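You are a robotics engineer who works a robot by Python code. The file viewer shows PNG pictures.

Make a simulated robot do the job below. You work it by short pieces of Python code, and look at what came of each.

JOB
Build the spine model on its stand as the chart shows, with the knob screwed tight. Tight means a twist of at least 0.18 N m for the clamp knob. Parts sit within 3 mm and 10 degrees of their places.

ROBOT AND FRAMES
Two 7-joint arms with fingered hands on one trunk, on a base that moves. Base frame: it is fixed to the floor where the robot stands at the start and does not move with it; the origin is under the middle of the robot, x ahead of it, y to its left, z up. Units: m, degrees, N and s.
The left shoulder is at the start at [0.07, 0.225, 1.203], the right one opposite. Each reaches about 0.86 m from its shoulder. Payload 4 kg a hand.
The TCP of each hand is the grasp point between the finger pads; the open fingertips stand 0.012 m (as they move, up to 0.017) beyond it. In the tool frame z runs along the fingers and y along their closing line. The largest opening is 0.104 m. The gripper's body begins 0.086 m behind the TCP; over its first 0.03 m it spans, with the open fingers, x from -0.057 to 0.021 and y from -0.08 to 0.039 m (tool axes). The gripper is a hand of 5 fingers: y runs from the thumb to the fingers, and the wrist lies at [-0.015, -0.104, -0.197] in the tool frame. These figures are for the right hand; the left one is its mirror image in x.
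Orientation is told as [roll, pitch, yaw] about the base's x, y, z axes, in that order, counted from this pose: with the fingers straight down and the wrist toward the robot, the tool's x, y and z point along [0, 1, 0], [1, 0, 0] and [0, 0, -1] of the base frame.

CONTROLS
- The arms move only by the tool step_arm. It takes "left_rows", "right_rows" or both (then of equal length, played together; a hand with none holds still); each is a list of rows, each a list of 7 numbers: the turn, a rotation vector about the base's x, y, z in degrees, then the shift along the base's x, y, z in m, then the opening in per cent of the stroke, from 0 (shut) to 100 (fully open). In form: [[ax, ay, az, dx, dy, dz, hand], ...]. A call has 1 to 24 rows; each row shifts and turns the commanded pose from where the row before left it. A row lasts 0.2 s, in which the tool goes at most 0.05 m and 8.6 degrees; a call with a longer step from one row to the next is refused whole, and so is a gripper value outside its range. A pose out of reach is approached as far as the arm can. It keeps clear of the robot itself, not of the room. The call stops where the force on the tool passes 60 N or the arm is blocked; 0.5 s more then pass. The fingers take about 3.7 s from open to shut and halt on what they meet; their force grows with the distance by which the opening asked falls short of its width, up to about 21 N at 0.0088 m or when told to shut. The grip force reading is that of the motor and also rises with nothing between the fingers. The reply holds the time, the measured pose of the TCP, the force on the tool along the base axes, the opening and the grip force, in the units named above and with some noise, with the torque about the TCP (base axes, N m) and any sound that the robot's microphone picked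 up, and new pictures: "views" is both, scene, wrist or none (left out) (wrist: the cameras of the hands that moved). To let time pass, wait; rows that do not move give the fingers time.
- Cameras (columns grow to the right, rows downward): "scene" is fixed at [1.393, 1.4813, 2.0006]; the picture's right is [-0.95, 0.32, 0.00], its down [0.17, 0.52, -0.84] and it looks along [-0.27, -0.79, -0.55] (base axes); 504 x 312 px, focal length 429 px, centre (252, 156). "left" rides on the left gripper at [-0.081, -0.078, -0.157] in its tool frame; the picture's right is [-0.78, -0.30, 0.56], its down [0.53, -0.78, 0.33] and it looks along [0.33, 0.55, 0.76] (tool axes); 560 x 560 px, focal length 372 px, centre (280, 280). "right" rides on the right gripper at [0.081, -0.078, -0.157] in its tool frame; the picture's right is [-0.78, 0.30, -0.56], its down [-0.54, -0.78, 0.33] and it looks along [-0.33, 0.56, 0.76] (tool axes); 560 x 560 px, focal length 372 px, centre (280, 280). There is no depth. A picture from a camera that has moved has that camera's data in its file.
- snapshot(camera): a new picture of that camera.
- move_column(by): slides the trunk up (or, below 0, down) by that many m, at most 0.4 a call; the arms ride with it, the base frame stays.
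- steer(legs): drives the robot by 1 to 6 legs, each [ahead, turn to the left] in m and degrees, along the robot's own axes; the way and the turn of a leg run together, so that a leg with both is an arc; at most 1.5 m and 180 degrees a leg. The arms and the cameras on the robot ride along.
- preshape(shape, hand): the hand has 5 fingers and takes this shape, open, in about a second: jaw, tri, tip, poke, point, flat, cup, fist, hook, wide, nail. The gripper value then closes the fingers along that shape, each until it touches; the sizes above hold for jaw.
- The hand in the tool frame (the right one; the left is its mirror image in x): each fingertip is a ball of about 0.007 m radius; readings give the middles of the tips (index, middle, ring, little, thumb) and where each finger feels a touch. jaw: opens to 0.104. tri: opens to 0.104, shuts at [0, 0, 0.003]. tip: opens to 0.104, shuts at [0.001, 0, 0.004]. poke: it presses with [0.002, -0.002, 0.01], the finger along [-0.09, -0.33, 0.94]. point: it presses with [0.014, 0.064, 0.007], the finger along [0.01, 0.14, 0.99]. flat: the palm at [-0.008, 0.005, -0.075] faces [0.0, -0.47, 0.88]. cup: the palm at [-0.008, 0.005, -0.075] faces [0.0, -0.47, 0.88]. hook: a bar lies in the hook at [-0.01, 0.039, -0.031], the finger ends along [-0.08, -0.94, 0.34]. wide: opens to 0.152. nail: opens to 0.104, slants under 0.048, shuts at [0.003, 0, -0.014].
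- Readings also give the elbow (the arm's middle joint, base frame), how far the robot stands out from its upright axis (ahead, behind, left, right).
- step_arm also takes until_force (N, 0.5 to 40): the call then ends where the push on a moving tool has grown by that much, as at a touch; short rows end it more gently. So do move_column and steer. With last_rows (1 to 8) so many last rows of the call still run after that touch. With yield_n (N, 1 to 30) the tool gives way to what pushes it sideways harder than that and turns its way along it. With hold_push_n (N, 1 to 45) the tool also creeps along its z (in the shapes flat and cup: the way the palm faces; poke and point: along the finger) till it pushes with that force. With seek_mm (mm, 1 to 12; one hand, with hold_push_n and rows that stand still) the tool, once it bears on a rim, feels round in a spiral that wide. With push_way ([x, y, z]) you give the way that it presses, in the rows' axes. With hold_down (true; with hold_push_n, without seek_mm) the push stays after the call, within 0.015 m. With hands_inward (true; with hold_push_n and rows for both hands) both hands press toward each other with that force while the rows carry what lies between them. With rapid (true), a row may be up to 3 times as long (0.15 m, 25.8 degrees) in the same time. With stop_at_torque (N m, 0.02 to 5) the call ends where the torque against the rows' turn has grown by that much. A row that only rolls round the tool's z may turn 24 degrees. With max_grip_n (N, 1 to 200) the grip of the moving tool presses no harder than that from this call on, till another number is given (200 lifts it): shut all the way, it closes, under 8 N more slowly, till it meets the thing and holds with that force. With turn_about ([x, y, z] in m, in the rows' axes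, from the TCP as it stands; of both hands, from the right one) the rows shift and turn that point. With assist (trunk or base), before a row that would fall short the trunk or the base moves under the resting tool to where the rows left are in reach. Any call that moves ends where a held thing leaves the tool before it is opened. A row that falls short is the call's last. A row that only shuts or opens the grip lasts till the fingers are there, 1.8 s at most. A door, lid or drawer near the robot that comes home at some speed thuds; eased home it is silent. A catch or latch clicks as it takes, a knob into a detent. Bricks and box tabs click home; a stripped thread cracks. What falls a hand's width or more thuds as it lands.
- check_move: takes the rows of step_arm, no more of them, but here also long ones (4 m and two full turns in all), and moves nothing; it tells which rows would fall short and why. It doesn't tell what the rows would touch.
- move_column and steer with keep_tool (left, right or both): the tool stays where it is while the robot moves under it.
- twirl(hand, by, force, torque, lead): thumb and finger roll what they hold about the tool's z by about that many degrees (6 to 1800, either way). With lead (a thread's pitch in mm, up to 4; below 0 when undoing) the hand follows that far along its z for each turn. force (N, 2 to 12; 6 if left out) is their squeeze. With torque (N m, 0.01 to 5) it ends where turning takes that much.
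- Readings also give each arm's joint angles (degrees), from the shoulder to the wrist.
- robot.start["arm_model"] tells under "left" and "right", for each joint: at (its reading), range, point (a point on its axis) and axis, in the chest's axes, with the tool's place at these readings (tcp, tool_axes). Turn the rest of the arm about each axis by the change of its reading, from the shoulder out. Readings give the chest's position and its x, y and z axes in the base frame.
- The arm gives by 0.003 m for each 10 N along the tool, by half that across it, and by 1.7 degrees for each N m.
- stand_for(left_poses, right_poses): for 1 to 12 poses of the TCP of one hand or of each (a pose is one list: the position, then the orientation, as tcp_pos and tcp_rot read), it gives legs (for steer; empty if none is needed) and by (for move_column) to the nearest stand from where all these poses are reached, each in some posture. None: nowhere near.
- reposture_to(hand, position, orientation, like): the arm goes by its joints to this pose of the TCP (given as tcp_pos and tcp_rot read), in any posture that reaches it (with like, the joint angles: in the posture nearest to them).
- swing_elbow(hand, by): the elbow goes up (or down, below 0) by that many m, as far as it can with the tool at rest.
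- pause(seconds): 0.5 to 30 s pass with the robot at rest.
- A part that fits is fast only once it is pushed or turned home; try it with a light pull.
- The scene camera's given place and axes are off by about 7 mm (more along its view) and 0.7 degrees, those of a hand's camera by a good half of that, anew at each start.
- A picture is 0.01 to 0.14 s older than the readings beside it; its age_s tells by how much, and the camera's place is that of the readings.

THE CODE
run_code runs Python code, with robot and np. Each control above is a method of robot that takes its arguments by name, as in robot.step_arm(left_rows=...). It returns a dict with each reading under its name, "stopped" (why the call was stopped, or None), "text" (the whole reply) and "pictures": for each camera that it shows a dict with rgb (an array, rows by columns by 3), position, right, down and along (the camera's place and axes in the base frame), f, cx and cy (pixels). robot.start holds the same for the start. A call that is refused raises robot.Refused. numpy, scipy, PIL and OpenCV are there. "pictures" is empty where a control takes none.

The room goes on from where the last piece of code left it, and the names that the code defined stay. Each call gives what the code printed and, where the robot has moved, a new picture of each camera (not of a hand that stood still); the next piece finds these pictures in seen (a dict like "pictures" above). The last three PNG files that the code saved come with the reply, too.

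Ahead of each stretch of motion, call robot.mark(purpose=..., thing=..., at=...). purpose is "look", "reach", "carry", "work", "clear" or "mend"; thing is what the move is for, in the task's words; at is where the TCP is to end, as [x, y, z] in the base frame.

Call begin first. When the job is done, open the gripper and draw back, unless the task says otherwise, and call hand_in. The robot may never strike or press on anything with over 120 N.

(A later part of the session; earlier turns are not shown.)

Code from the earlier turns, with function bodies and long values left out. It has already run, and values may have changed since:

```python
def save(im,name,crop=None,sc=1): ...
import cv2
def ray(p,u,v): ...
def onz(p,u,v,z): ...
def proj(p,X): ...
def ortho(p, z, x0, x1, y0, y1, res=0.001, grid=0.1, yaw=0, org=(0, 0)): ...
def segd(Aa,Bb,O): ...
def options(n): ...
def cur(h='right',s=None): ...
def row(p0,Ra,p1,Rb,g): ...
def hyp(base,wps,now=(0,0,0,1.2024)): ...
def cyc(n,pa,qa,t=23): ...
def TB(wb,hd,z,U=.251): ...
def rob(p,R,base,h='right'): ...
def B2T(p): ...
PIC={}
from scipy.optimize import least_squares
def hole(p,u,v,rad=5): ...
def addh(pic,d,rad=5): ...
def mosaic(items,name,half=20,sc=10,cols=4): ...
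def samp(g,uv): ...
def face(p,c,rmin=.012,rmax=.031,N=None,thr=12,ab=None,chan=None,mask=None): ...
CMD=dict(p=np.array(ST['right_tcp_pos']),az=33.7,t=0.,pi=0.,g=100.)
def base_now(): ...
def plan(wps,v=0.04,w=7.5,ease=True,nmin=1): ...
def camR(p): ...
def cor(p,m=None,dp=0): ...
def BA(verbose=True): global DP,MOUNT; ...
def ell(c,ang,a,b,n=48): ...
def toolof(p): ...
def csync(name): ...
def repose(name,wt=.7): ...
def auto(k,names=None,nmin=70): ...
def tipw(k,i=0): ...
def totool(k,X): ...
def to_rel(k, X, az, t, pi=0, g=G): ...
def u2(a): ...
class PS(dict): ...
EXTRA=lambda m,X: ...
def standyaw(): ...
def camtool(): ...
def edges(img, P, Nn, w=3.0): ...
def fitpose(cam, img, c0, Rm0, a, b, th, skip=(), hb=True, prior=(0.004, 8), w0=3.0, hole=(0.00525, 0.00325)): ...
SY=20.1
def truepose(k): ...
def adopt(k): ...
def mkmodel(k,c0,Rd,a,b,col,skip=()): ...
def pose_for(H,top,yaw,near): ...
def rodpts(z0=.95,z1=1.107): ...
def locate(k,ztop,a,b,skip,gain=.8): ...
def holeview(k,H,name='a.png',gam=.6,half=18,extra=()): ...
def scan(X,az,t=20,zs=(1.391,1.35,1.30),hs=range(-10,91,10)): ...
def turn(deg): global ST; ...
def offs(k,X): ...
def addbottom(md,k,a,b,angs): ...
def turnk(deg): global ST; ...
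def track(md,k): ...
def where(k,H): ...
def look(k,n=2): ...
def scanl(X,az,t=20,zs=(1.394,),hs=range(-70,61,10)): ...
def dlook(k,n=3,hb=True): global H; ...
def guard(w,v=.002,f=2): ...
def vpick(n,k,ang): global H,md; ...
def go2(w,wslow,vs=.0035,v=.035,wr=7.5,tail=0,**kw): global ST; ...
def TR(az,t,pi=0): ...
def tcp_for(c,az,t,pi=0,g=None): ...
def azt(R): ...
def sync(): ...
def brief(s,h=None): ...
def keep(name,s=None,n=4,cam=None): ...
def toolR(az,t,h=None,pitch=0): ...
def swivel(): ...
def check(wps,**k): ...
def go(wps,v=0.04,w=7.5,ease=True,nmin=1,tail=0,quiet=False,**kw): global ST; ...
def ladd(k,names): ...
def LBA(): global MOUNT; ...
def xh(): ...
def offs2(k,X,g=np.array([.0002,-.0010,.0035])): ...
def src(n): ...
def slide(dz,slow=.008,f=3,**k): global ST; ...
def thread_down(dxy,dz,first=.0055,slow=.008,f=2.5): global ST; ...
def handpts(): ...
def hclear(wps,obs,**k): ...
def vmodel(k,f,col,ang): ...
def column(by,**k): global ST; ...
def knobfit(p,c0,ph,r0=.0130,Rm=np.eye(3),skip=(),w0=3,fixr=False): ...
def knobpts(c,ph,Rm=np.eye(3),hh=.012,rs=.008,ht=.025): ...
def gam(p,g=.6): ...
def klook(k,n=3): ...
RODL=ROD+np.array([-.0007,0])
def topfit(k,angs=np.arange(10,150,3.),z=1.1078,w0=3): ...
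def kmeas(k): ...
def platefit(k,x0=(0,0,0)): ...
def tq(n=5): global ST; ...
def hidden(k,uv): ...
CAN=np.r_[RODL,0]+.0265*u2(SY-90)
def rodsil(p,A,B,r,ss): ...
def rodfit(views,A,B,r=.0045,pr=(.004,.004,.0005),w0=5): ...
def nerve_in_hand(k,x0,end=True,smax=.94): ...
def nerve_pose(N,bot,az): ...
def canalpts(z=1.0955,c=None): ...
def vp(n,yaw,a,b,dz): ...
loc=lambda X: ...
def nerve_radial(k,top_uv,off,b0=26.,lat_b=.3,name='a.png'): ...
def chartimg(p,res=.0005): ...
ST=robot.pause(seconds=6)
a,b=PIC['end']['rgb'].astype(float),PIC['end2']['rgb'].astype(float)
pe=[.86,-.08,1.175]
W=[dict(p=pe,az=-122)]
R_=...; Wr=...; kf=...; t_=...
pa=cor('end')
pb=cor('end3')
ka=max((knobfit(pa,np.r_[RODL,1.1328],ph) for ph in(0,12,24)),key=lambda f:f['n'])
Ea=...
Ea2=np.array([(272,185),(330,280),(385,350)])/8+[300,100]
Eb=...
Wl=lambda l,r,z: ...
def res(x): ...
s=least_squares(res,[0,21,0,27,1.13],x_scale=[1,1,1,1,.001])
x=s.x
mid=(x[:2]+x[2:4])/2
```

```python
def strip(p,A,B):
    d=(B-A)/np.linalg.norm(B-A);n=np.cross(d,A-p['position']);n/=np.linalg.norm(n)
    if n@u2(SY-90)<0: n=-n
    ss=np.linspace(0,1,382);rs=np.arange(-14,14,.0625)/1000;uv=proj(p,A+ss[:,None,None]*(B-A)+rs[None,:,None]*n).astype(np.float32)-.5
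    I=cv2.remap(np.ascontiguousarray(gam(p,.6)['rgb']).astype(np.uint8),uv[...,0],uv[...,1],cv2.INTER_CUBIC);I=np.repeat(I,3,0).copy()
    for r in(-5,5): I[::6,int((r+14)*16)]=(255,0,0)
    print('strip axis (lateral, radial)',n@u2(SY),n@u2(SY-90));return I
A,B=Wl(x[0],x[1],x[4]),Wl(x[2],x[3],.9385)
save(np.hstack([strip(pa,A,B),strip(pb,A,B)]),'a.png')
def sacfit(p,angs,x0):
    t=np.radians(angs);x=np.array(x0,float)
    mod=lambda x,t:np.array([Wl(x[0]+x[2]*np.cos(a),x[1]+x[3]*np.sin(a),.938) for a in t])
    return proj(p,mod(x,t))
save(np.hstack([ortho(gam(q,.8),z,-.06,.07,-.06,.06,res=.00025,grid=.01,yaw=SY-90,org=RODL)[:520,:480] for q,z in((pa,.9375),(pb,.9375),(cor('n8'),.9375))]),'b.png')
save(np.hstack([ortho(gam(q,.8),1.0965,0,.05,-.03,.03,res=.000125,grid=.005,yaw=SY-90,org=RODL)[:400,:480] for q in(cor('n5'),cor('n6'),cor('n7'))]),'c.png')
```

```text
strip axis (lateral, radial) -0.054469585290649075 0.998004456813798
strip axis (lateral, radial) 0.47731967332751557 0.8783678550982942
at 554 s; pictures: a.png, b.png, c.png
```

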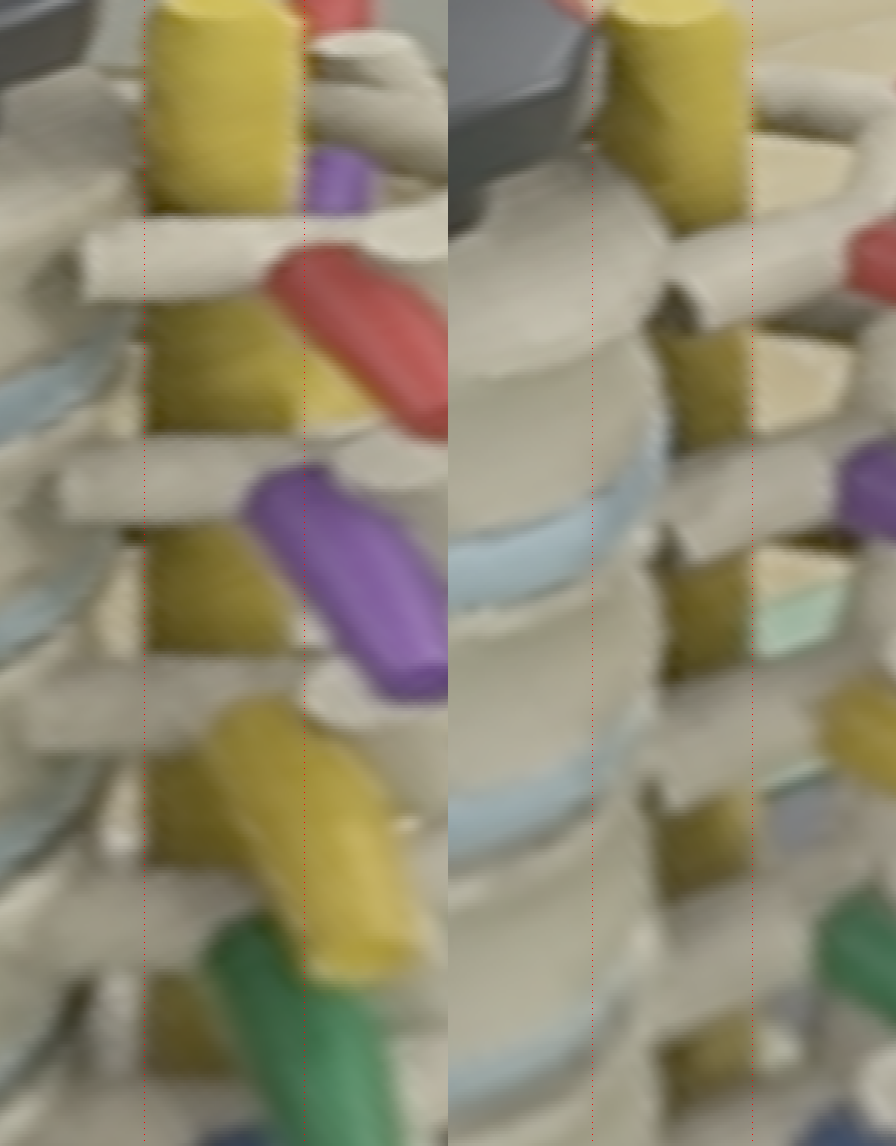

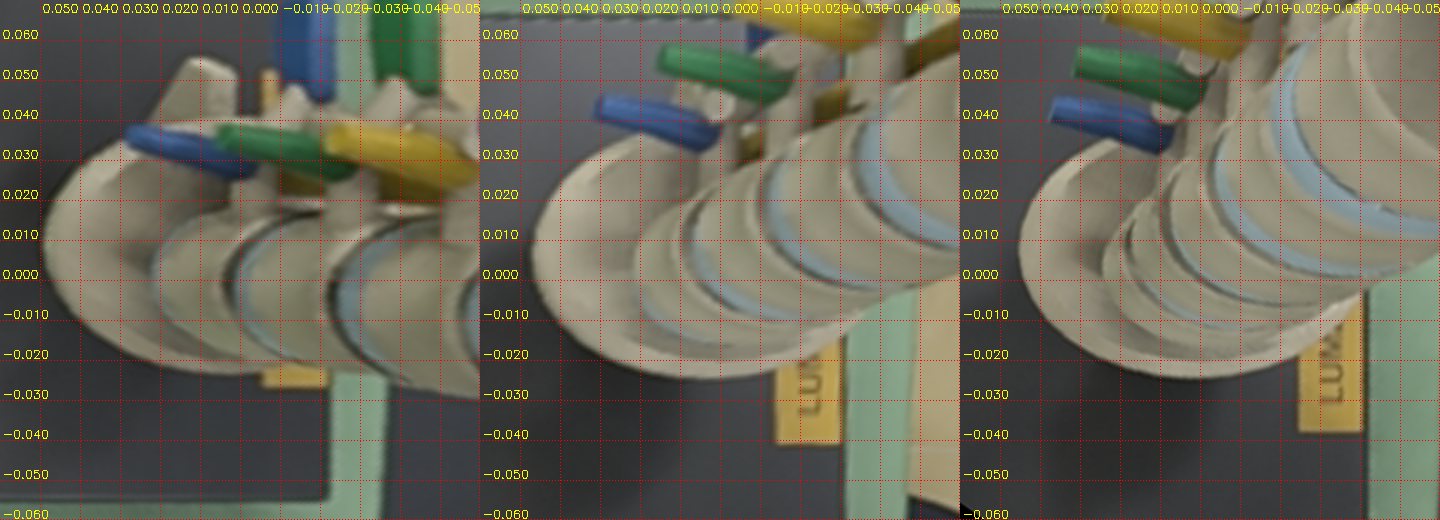

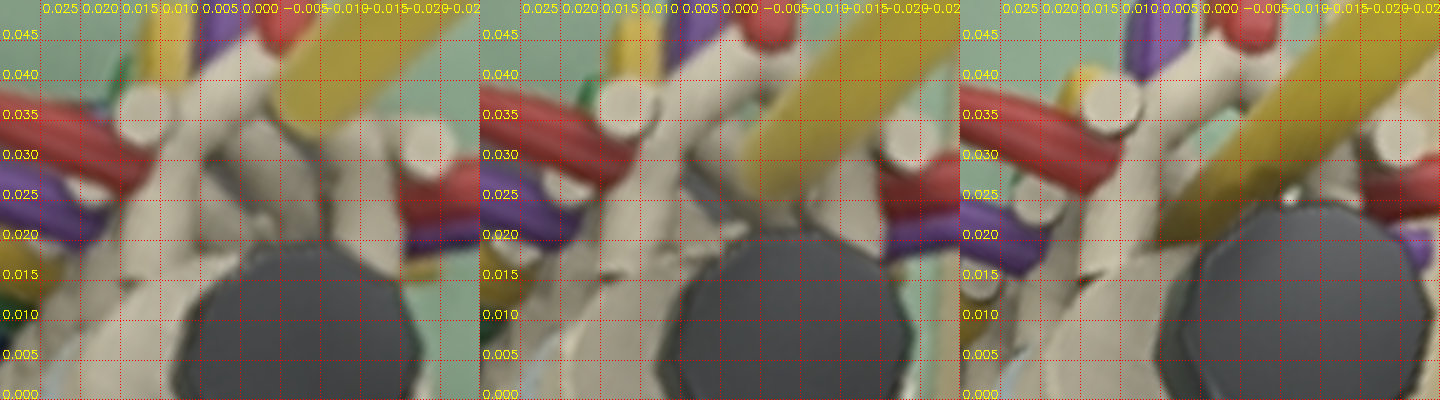

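```python
def reltop(k,uv0=None,ztop=1.1295):
    p=cor(k);kf=max((knobfit(p,np.r_[RODL,1.1328],ph,r0=.01295,fixr=True,w0=w) for ph in(0,12,24) for w in(3,5)),key=lambda f:f['n'])
    x=onz(p,*uv0,ztop)[:2];v=p['position'][:2]-x;a0=np.arctan2(v[1],v[0]);b=a0+np.radians(np.arange(0,360,10));arc=lambda a:np.c_[np.cos(a),np.sin(a),0*a];x=np.r_[x,.003]
    for w in(3,2,1.2):
        P_=proj(p,np.r_[x[:2],ztop]+x[2]*arc(b));D=proj(p,np.r_[x[:2],ztop]+x[2]*arc(b+.01))-P_;D/=np.linalg.norm(D,axis=1)[:,None];Nn=np.c_[-D[:,1],D[:,0]]
        E,g,ok=edges(p['rgb'],P_,Nn,w);ok&=g>4
        x=least_squares(lambda x:np.r_[np.sum((proj(p,np.r_[x[:2],ztop]+x[2]*arc(b))-E)*Nn,1)[ok]/.3,(x[2]-.003)/.0001],x,loss='soft_l1',x_scale=.001).x
    T=np.r_[x[:2],ztop];rel=loc(T)-loc(kf['c']);print(k,'knob',kf['n'],loc(kf['c']).round(2),'rod top rel. knob',rel.round(2),'in tool',(totool(k,T)*1000).round(2))
    return rel,T,(gam(p,.7),*proj(p,T+[0,.008,-.01]),np.r_[kf['uv'],proj(p,T+x[2]*arc(b))])
rel,T,it=reltop('n8',(210+392/6,280+413/6));mosaic([it],'a.png',70,6,1)
gp=Wl(-.5,21.2,1.1195);pg=tcp_for(gp,-160,0,0,np.array([-.0005,-.0015,.0037]));print(pg)
W=[dict(p=[.76,-.125,1.18],az=-152,g=28),dict(p=pg+[0,0,.042],az=-160,g=20)];check(W+[dict(p=pg)])
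```

```text
n8 knob 47 [0.06 0.32] rod top rel. knob [-1.01 26.66] in tool [ 1.75 -1.22 -8.5 ]
[ 0.7    -0.1351  1.1232]
8 rows; arm clearance at swivel 60/80/100/120 [0.033 0.102 0.164 0.178] now 80 | every row is in reach
at 554 s; pictures: scene, a.png
```

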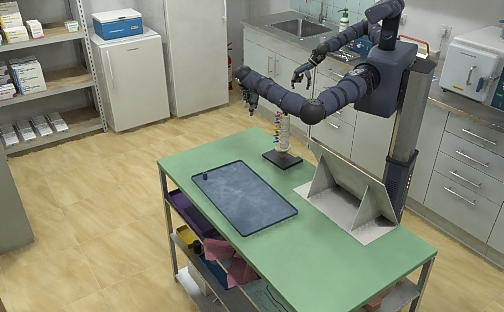

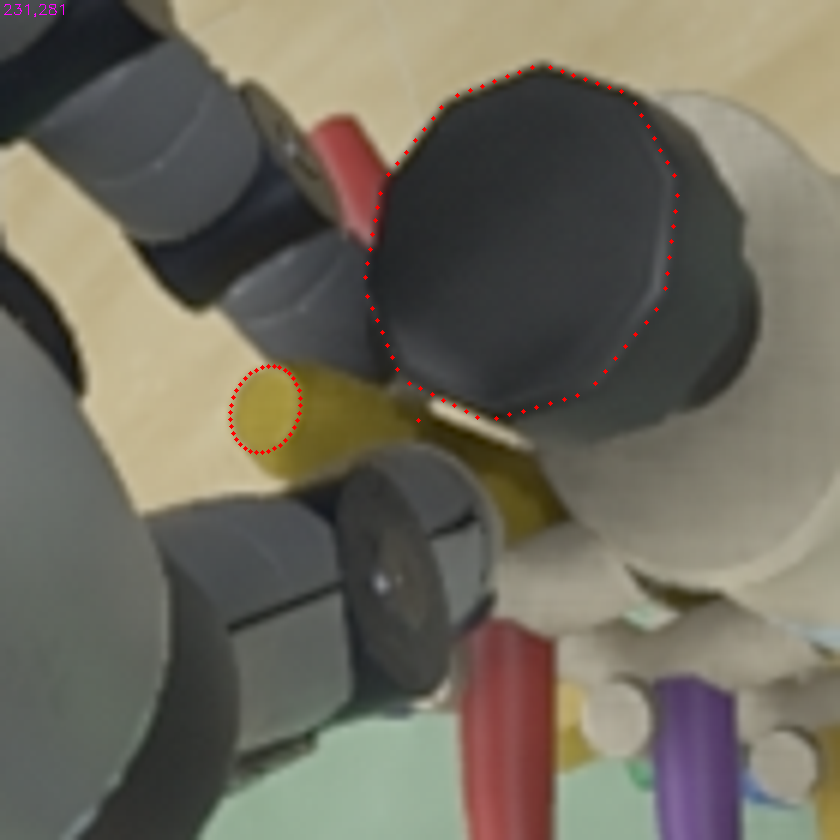

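```python
GN=np.array([-.0006,-.0015,.0037]);pg=tcp_for(gp,-160,5,0,GN)
robot.mark(purpose='mend',thing='nerve rod',at=[float(v) for v in pg])
go2([dict(p=[.76,-.125,1.18],az=-152,g=28,t=3,pi=0),dict(p=pg+[0,0,.042],az=-160,t=5,g=20)],[dict(p=pg+[0,0,.026])],v=.03,vs=.004)
keep('m1',n=3);repose('m1');rel,T,it=reltop('m1',proj(cor('m1'),Wl(-.5,20.9,1.1295)))
gp=T+[0,0,-.010]+.0003*u2(SY-90);d=offs2('m1',gp,GN)
mosaic([it],'a.png',70,6,1)
```

```text
stopped: None | time_s 557.1 | tcp_pos [0.7001, -0.1346, 1.1482] | tcp_rot [-5.2, 0.0, -160.3] | force [-0.3, -0.1, -0.6] | torque [0.01, 0.02, 0.01] | grip_width 0.0213 | gripper_force 0.1 | joint angles [73.3, 72.1, -63.9, 109.5, 124.8, -91.8, -65.4] | elbow [0.7866, 0.1698, 1.2853] | chest position [0.2455, 0.0, 1.3097]
  tips [-0.0003, 0.0171, 0.0041] [0.0001, -0.0177, 0.0031] {"left joints allow a turn about the tool's z of": [130.0, -110.0]}
  err mm [-0.   0.9 -0.9] swivel 80
m1 knob 48 [-0.55 -0.36] rod top rel. knob [-0.5  20.23] in tool [ 0.1  -1.31 18.38]
offset mm: along y 0.16, toward index side 0.33
at 557 s; pictures: scene, left, a.png
```

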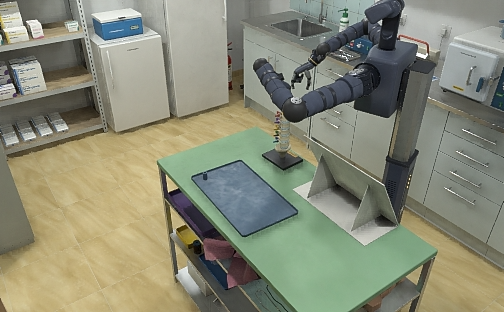

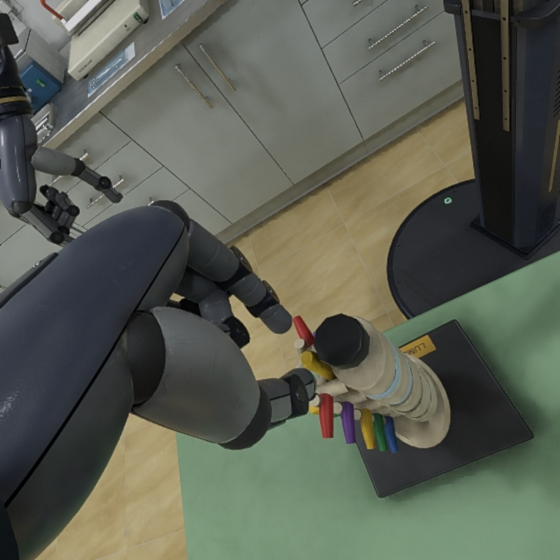

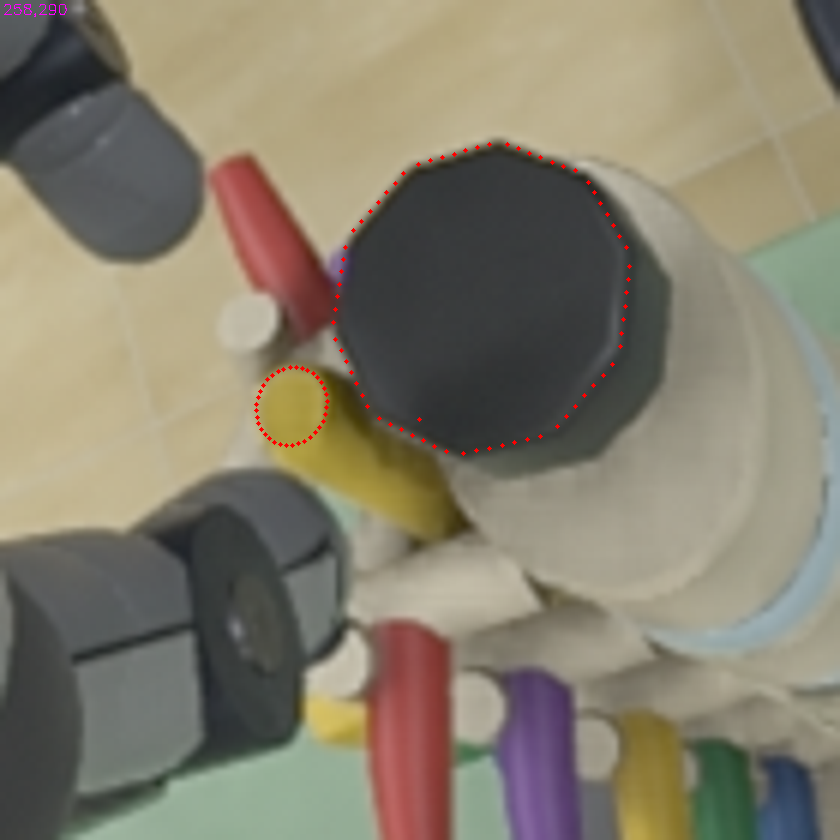

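```python
guard([dict(dp=[0,0,1.1230-toolof('m1')[0][2]])],v=.004,f=2)
if not ST['stopped']:
    keep('m2',n=2);repose('m2');rel,T,it0=reltop('m2',proj(cor('m2'),Wl(-.8,20.2,1.1295)));d=offs2('m2',T+[0,0,-.010]+.0003*u2(SY-90),GN)
    if np.linalg.norm(d)<.0016:
        go([dict(g=0)],tail=2,max_grip_n=2.5)
        keep('m3',n=2);repose('m3');rel,T,it1=reltop('m3',proj(cor('m3'),T));uvT=proj(cor('m3'),T)
        dr=27.2-rel[1];dl=-.7-rel[0];print('move',dl,dr)
        go([dict(dp=(.965*dr*u2(SY-90)+.6*dl*u2(SY))/1000,t=5+np.degrees(dr/191))],v=.0012,w=.5,ease=False)
        keep('m4',n=3);repose('m4');rel,T,it2=reltop('m4',uvT);mosaic([it0,it1,it2],'a.png',60,4,3)
```

```text
stopped: None | time_s 558.8 | tcp_pos [0.6999, -0.1352, 1.1243] | tcp_rot [-5.1, 0.0, -160.3] | force [0.2, 0.3, -0.3] | torque [-0.02, -0.02, 0.01] | grip_width 0.0213 | gripper_force 0.1 | joint angles [70.5, 72.3, -64.9, 109.6, 123.0, -89.4, -67.4] | elbow [0.7822, 0.1771, 1.2792] | chest position [0.2456, 0.0001, 1.3097]
  tips [-0.0003, 0.0171, 0.0041] [0.0001, -0.0177, 0.0031] {"left joints allow a turn about the tool's z of": [130.0, -100.0]}
  err mm [-0.2  0.3 -0. ] swivel 82
m2 knob 50 [-0.42 -0.26] rod top rel. knob [-0.41 20.13] in tool [-2.99 -1.91 -4.91]
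offset mm: along y -0.41, toward index side 1.32
stopped: None | time_s 560.3 | tcp_pos [0.6997, -0.1366, 1.1249] | tcp_rot [-5.1, 0.0, -160.3] | force [1.2, -1.3, 1.2] | torque [0.0, -0.02, -0.01] | grip_width 0.0023 | gripper_force 2.5 | joint angles [70.6, 72.3, -64.8, 109.6, 123.0, -89.4, -67.4] | elbow [0.7823, 0.1761, 1.2776] | chest position [0.2454, -0.0001, 1.3097]
  tips [-0.0008, 0.0092, 0.0052] [-0.0002, -0.0123, 0.0028] {'left_mean force': [-0.06, -0.12, 0.35], 'left_touch': [[-0.0016, 0.0035, 0.0048], None, None, None, [-0.0005, -0.0052, 0.0029]], 'right_mean force': [0.06, 0.05, 0.18], "left joints allow a turn about the tool's z of": [130.0, -100.0]}
  err mm [-0.4 -1.1  0.6] swivel 81
m3 knob 57 [-0.88  0.24] rod top rel. knob [-1.   20.56] in tool [-2.95 -1.41 -4.33]
move 0.3047211524017306 6.638443525799481
stopped: None | time_s 561.8 | tcp_pos [0.7021, -0.1414, 1.1264] | tcp_rot [-7.0, 0.2, -160.3] | force [0.1, -0.1, 2.5] | torque [0.02, 0.02, -0.01] | grip_width 0.0018 | gripper_force 2.2 | joint angles [71.0, 70.1, -65.2, 107.5, 122.8, -91.2, -66.1] | elbow [0.7888, 0.1615, 1.274] | chest position [0.2454, 0.0, 1.3097]
  tips [-0.0008, 0.0092, 0.0052] [-0.0002, -0.0123, 0.0028] {'left_touch': [[-0.002, 0.0041, 0.0048], None, None, None, [-0.0014, -0.0064, 0.0038]], "left joints allow a turn about the tool's z of": [120.0, -210.0]}
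  err mm [-0.4  0.   2.1] swivel 80
m4 knob 66 [-0.79  0.7 ] rod top rel. knob [-1.38 26.01] in tool [-2.45 -0.48 -3.2 ]
at 562 s; pictures: scene, left, a.png
```

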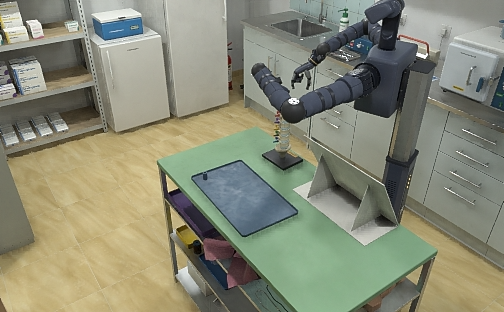

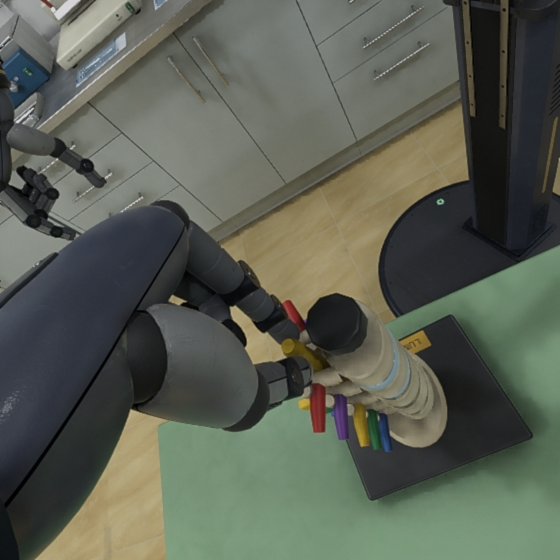

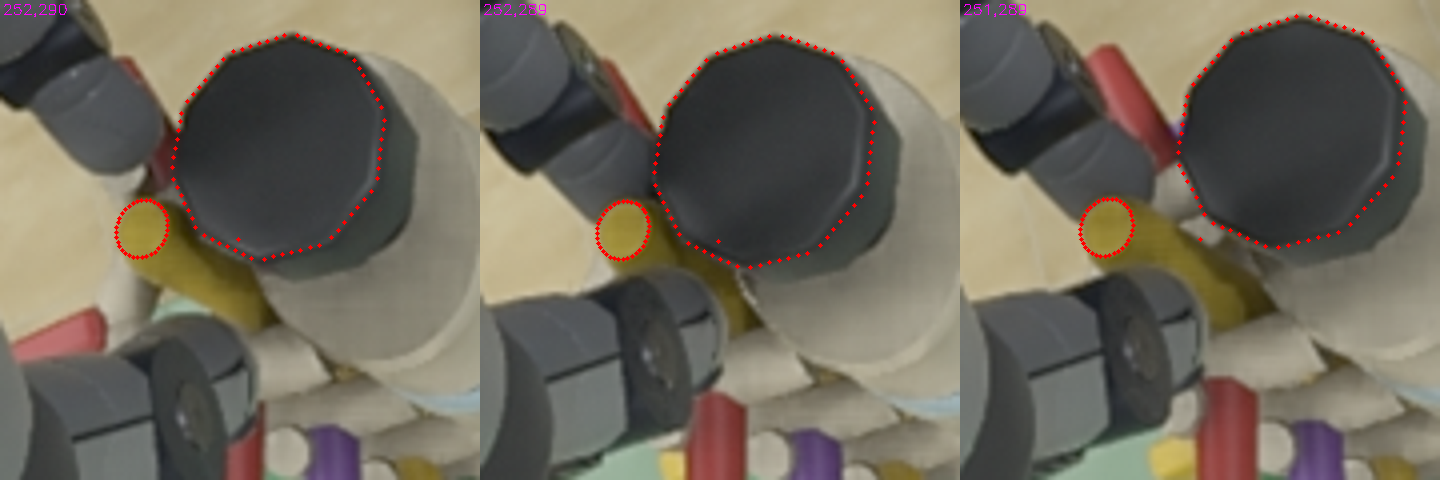

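```python
ST=robot.pause(seconds=.6);brief(ST)
keep('m5',n=3);repose('m5');rel,T,it2=reltop('m5',uvT);print(proj(cor('m5'),T),uvT)
```

```text
stopped: None | time_s 562.4 | tcp_pos [0.7021, -0.1414, 1.1264] | tcp_rot [-6.9, 0.2, -160.3] | force [0.1, 0.1, 2.4] | torque [0.01, 0.01, 0.0] | grip_width 0.0018 | gripper_force 2.6 | joint angles [71.0, 70.1, -65.2, 107.5, 122.8, -91.2, -66.1] | elbow [0.7888, 0.1615, 1.274] | chest position [0.2453, 0.0, 1.3097]
  tips [-0.0008, 0.0092, 0.0052] [-0.0002, -0.0123, 0.0028] {'left_mean force': [0.04, -0.55, 2.62], 'left_touch': [[-0.0023, 0.0042, 0.0052], None, None, None, [-0.0009, -0.0061, 0.004]], 'right_mean force': [0.07, 0.06, 0.32]}
m5 knob 65 [-0.76  0.25] rod top rel. knob [-1.37 26.43] in tool [-2.46 -0.53 -3.19]
[287.7194 345.9584] [287.7772 346.605 ]
at 562 s; pictures: scene
```

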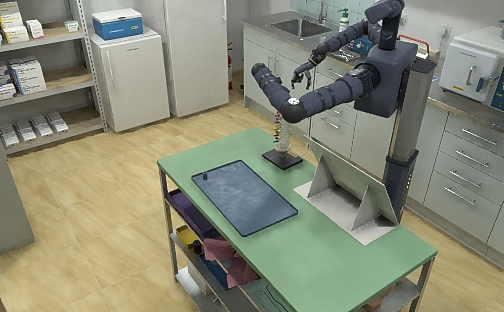

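```python
go([dict(dp=(2.1*u2(SY-90)+.5*u2(SY))/1000+[0,0,.0002],t=CMD['t']+.6)],v=.0007,w=.5,ease=False,tail=2)
keep('m6',n=4);repose('m6');rel,T,it2=reltop('m6',uvT);print(proj(cor('m6'),T),uvT);mosaic([it2],'a.png',60,7,1)
```

```text
stopped: None | time_s 563.8 | tcp_pos [0.7016, -0.1425, 1.1263] | tcp_rot [-7.6, 0.0, -160.3] | force [1.0, 0.4, 1.0] | torque [0.0, -0.01, -0.03] | grip_width 0.0018 | gripper_force 2.6 | joint angles [71.2, 69.5, -65.3, 106.8, 122.9, -91.9, -65.8] | elbow [0.7866, 0.1612, 1.2725] | chest position [0.2455, 0.0001, 1.3097]
  tips [-0.0008, 0.0092, 0.0052] [-0.0002, -0.0123, 0.0028] {'left_mean force': [-0.11, 0.63, 1.08], 'left_touch': [[-0.0026, 0.0035, 0.005], None, None, None, [-0.0013, -0.0054, 0.0042]], 'right_mean force': [0.16, 0.6, -0.12], "left joints allow a turn about the tool's z of": [120.0, -210.0]}
  err mm [-2.1  0.7  1.8] swivel 80
m6 knob 70 [-1.17 -0.43] rod top rel. knob [-1.26 27.2 ] in tool [-2.95 -0.84 -3.36]
[288.5079 345.9791] [287.7772 346.605 ]
at 564 s; pictures: scene, a.png
```

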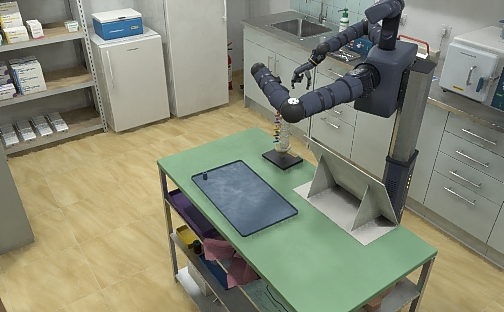

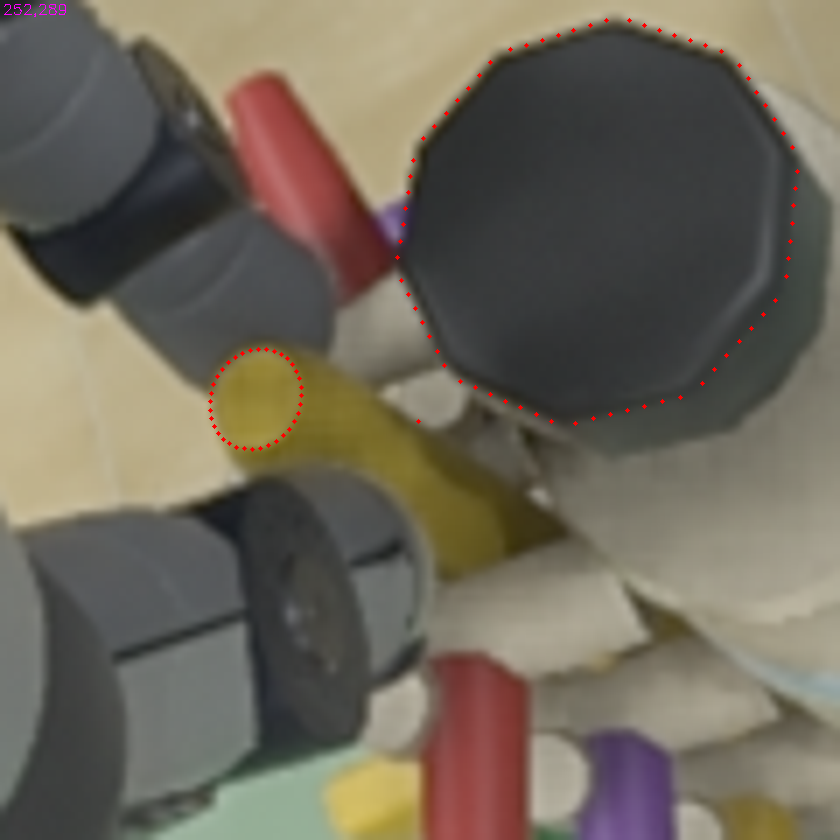

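```python
s1=(1.0*u2(SY-90)+.3*u2(SY))/1000
ST=robot.step_arm(left_rows=[[0,0,0,*map(float,s1),0],[0,0,0,*map(float,s1*.3),0],[0,0,0,0,0,0,20],[0,0,0,0,0,0,20],[0,0,0,0,0,0,20]]);brief(ST);CMD['p']=CMD['p']+1.3*s1;CMD['g']=20
keep('m7',n=4);repose('m7');rel,T,it2=reltop('m7',uvT);mosaic([it2],'a.png',60,7,1)
```

```text
stopped: None | time_s 565.7 | tcp_pos [0.7037, -0.1437, 1.1234] | tcp_rot [-7.6, 0.0, -160.3] | force [0.6, -0.4, -0.1] | torque [-0.02, -0.01, -0.02] | grip_width 0.0206 | gripper_force 0.1 | joint angles [71.1, 69.2, -65.3, 106.5, 122.7, -91.9, -65.9] | elbow [0.7872, 0.1588, 1.2761] | chest position [0.2455, 0.0, 1.3097]
  tips [-0.0003, 0.018, 0.0038] [0.0, -0.0188, 0.0034] {'left_mean force': [0.2, 0.01, -0.09], 'right_mean force': [-0.05, -0.27, -0.3], "left joints allow a turn about the tool's z of": [120.0, -210.0]}
m7 knob 46 [-0.31 -0.39] rod top rel. knob [ 1.04 29.63] in tool [-2.56 -2.8  -5.43]
at 566 s; pictures: scene, left, a.png
```

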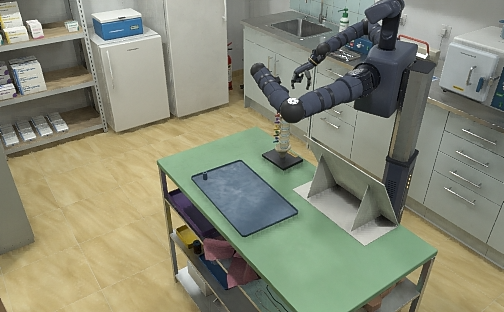

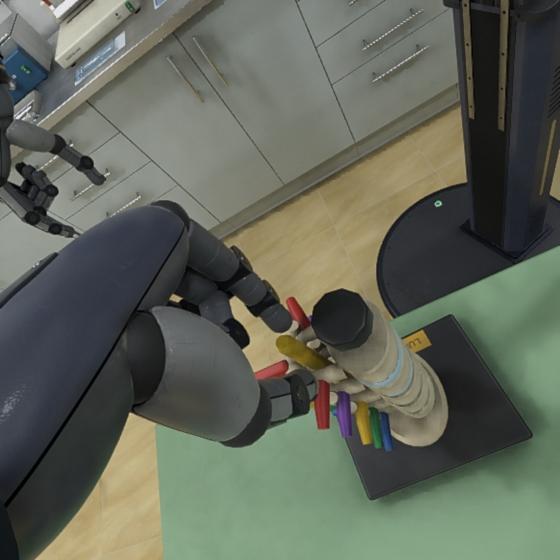

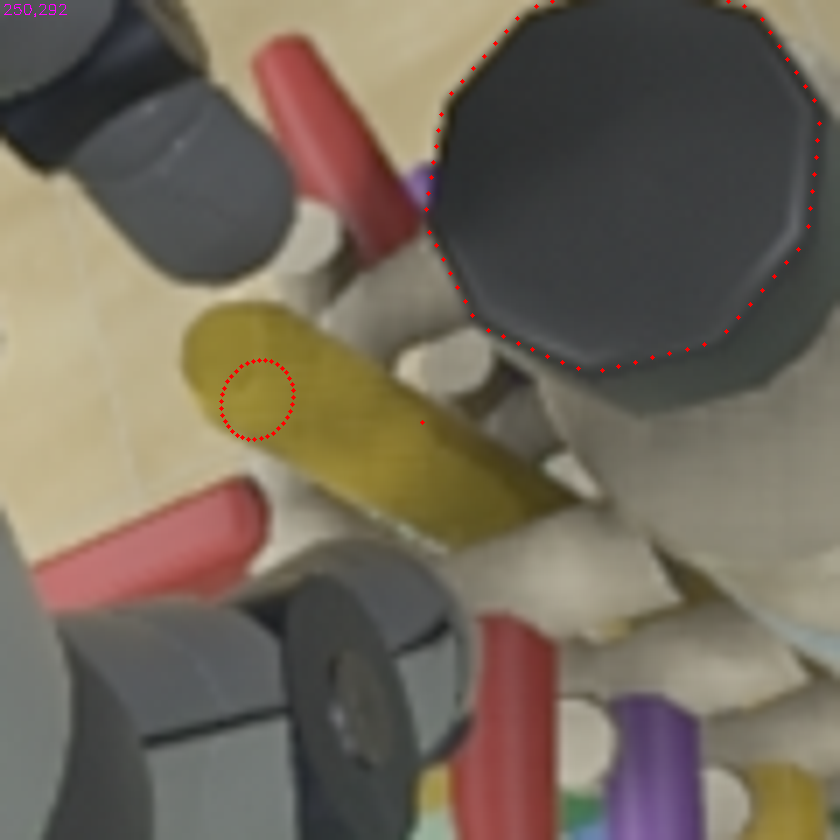

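```python
rel,T,it2=reltop('m7',(250+228/7,292+353/7))
keep('m8',n=4);repose('m8');rel,T,it3=reltop('m8',(250+228/7,292+353/7));mosaic([it2,it3],'a.png',60,5,2)
```

```text
m7 knob 46 [-0.31 -0.39] rod top rel. knob [-3.49 30.78] in tool [-1.39  1.73 -5.59]
m8 knob 45 [-0.3 -0.4] rod top rel. knob [-3.51 30.81] in tool [-1.37  1.73 -5.59]
at 566 s; pictures: a.png
```

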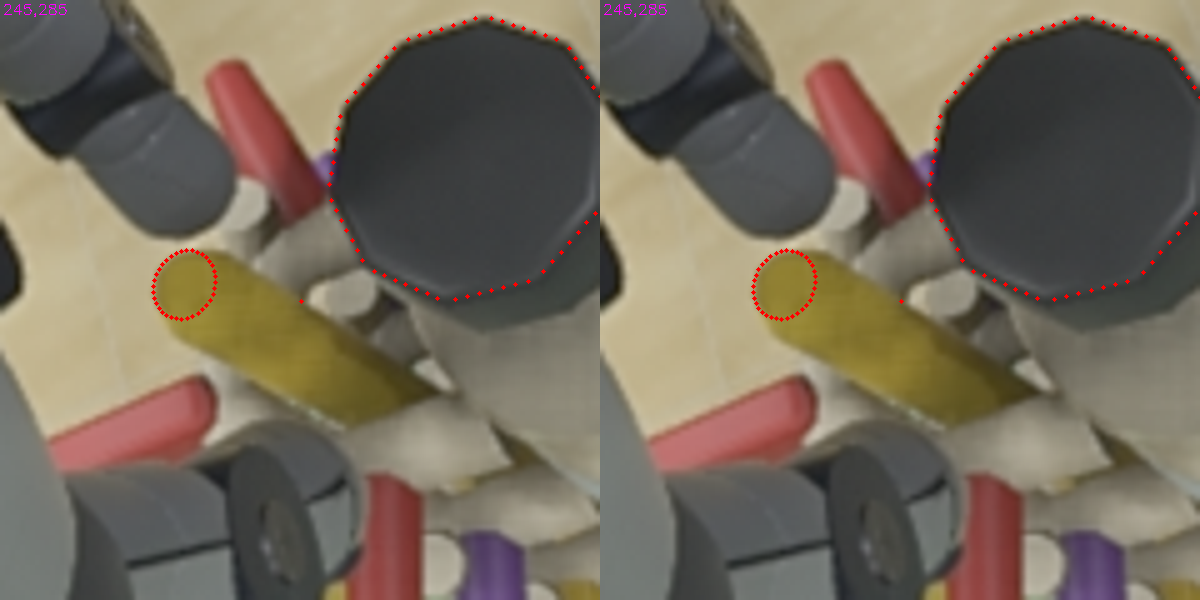

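```python
pe=[.88,-.16,1.17];W=[dict(dp=[0,0,.035],g=22),dict(p=[.75,-.15,1.175],g=30,az=-155),dict(p=pe,t=0,pi=0,g=50,az=-130)]
if check(W):
    robot.mark(purpose='clear',thing='nerve rod',at=pe)
    go(W,v=.03)
    keep('end4',n=5);repose('end4');pc=cor('end4')
    t_,R_=toolof('end4');Wr=t_+R_@np.array([.015,-.104,-.197]);print('camera to forearm axis',segd(np.array(ST['left_elbow'])[None],Wr[None],pc['position'][None]))
    kc=max((knobfit(pc,np.r_[RODL,1.1328],ph) for ph in(0,12,24)),key=lambda f:f['n']);print('knob',kc['n'],loc(kc['c']),kc['r'])
    pc['position']=pc['position']+np.r_[RODL,1.1328]-kc['c']
    save(strip(pc,Wl(-3.5,31,1.1295),Wl(-.6,26.9,.9385)),'a.png')
    mosaic([(gam(pc,.8),*proj(pc,CAN+[0,0,1.04]),proj(pc,np.array([Wl(-3.5,31,1.1295)])))],'b.png',110,5,1)
```

```text
7 rows; arm clearance at swivel 60/80/100/120 [0.037 0.104 0.163 0.184] now 81 | every row is in reach
stopped: None | time_s 568.1 | tcp_pos [0.8792, -0.1596, 1.1733] | tcp_rot [0.0, 0.4, -129.9] | force [-0.1, -1.1, 0.7] | torque [0.01, 0.01, 0.02] | grip_width 0.0504 | gripper_force 0.0 | joint angles [79.9, 70.1, -64.9, 78.5, 117.5, -90.4, -65.7] | elbow [0.7882, 0.1604, 1.2936] | chest position [0.2462, 0.001, 1.3083]
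  tips [0.0001, 0.0326, 0.0037] [0.0013, -0.0335, 0.0028] {"left joints allow a turn about the tool's z of": [100.0, -230.0]}
  err mm [-0.8  0.4  3.3] swivel 75
camera to forearm axis [0.0583]
knob 53 [-2.6337  0.1543] 0.013045327368719939
strip axis (lateral, radial) 0.17092698453499686 0.9851090411200581
at 568 s; pictures: scene, left, a.png, b.png
```

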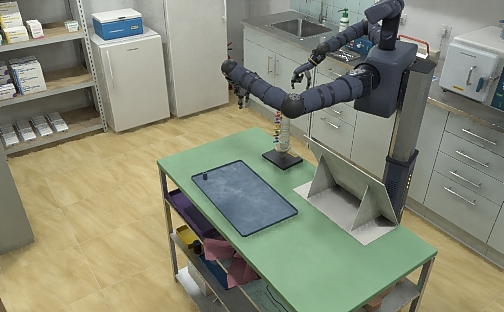

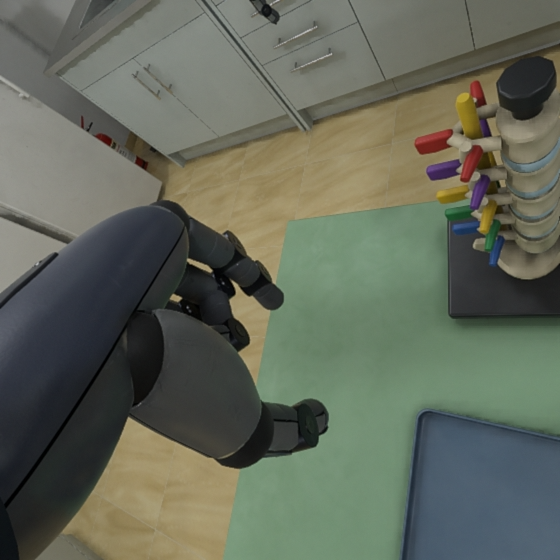

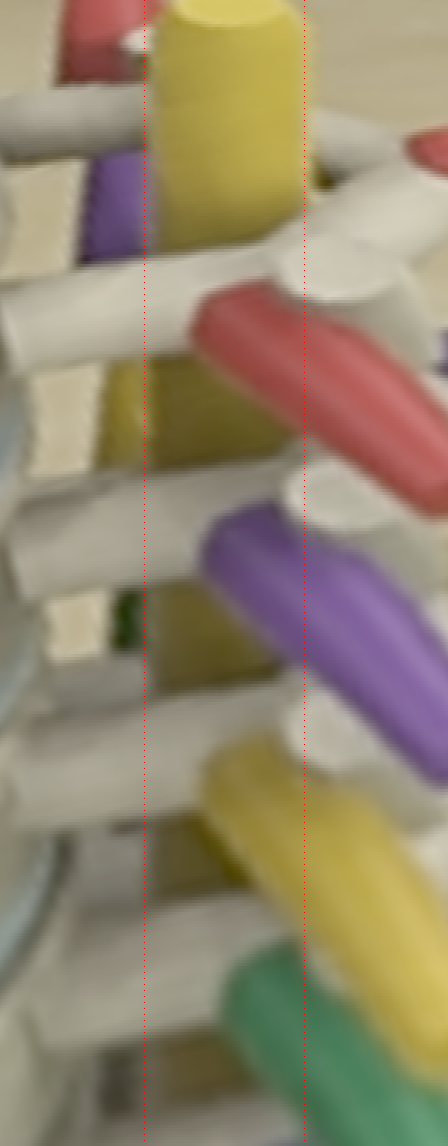

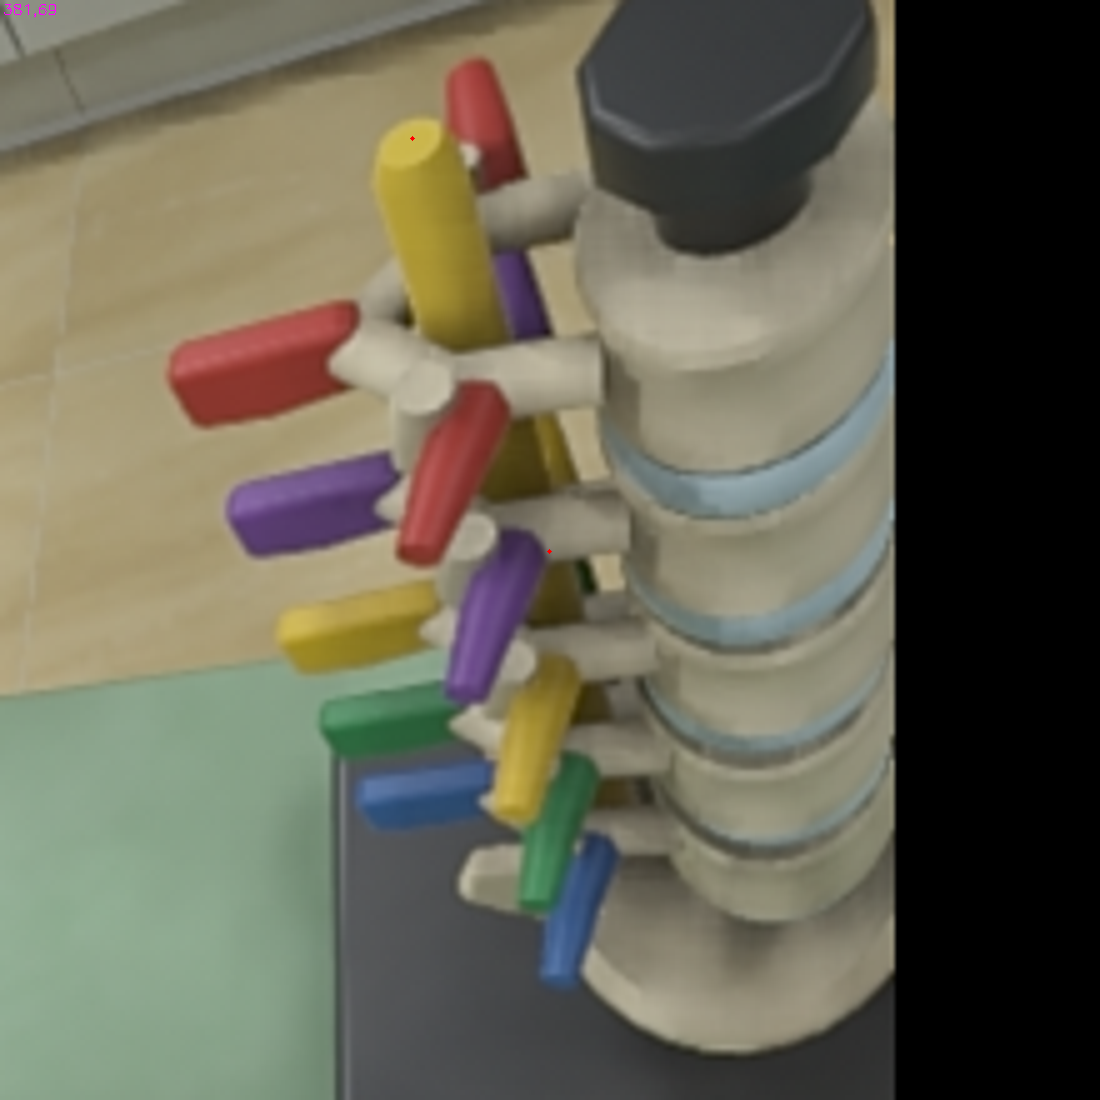

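Request:
hand_in()

```text
Handed in.
```

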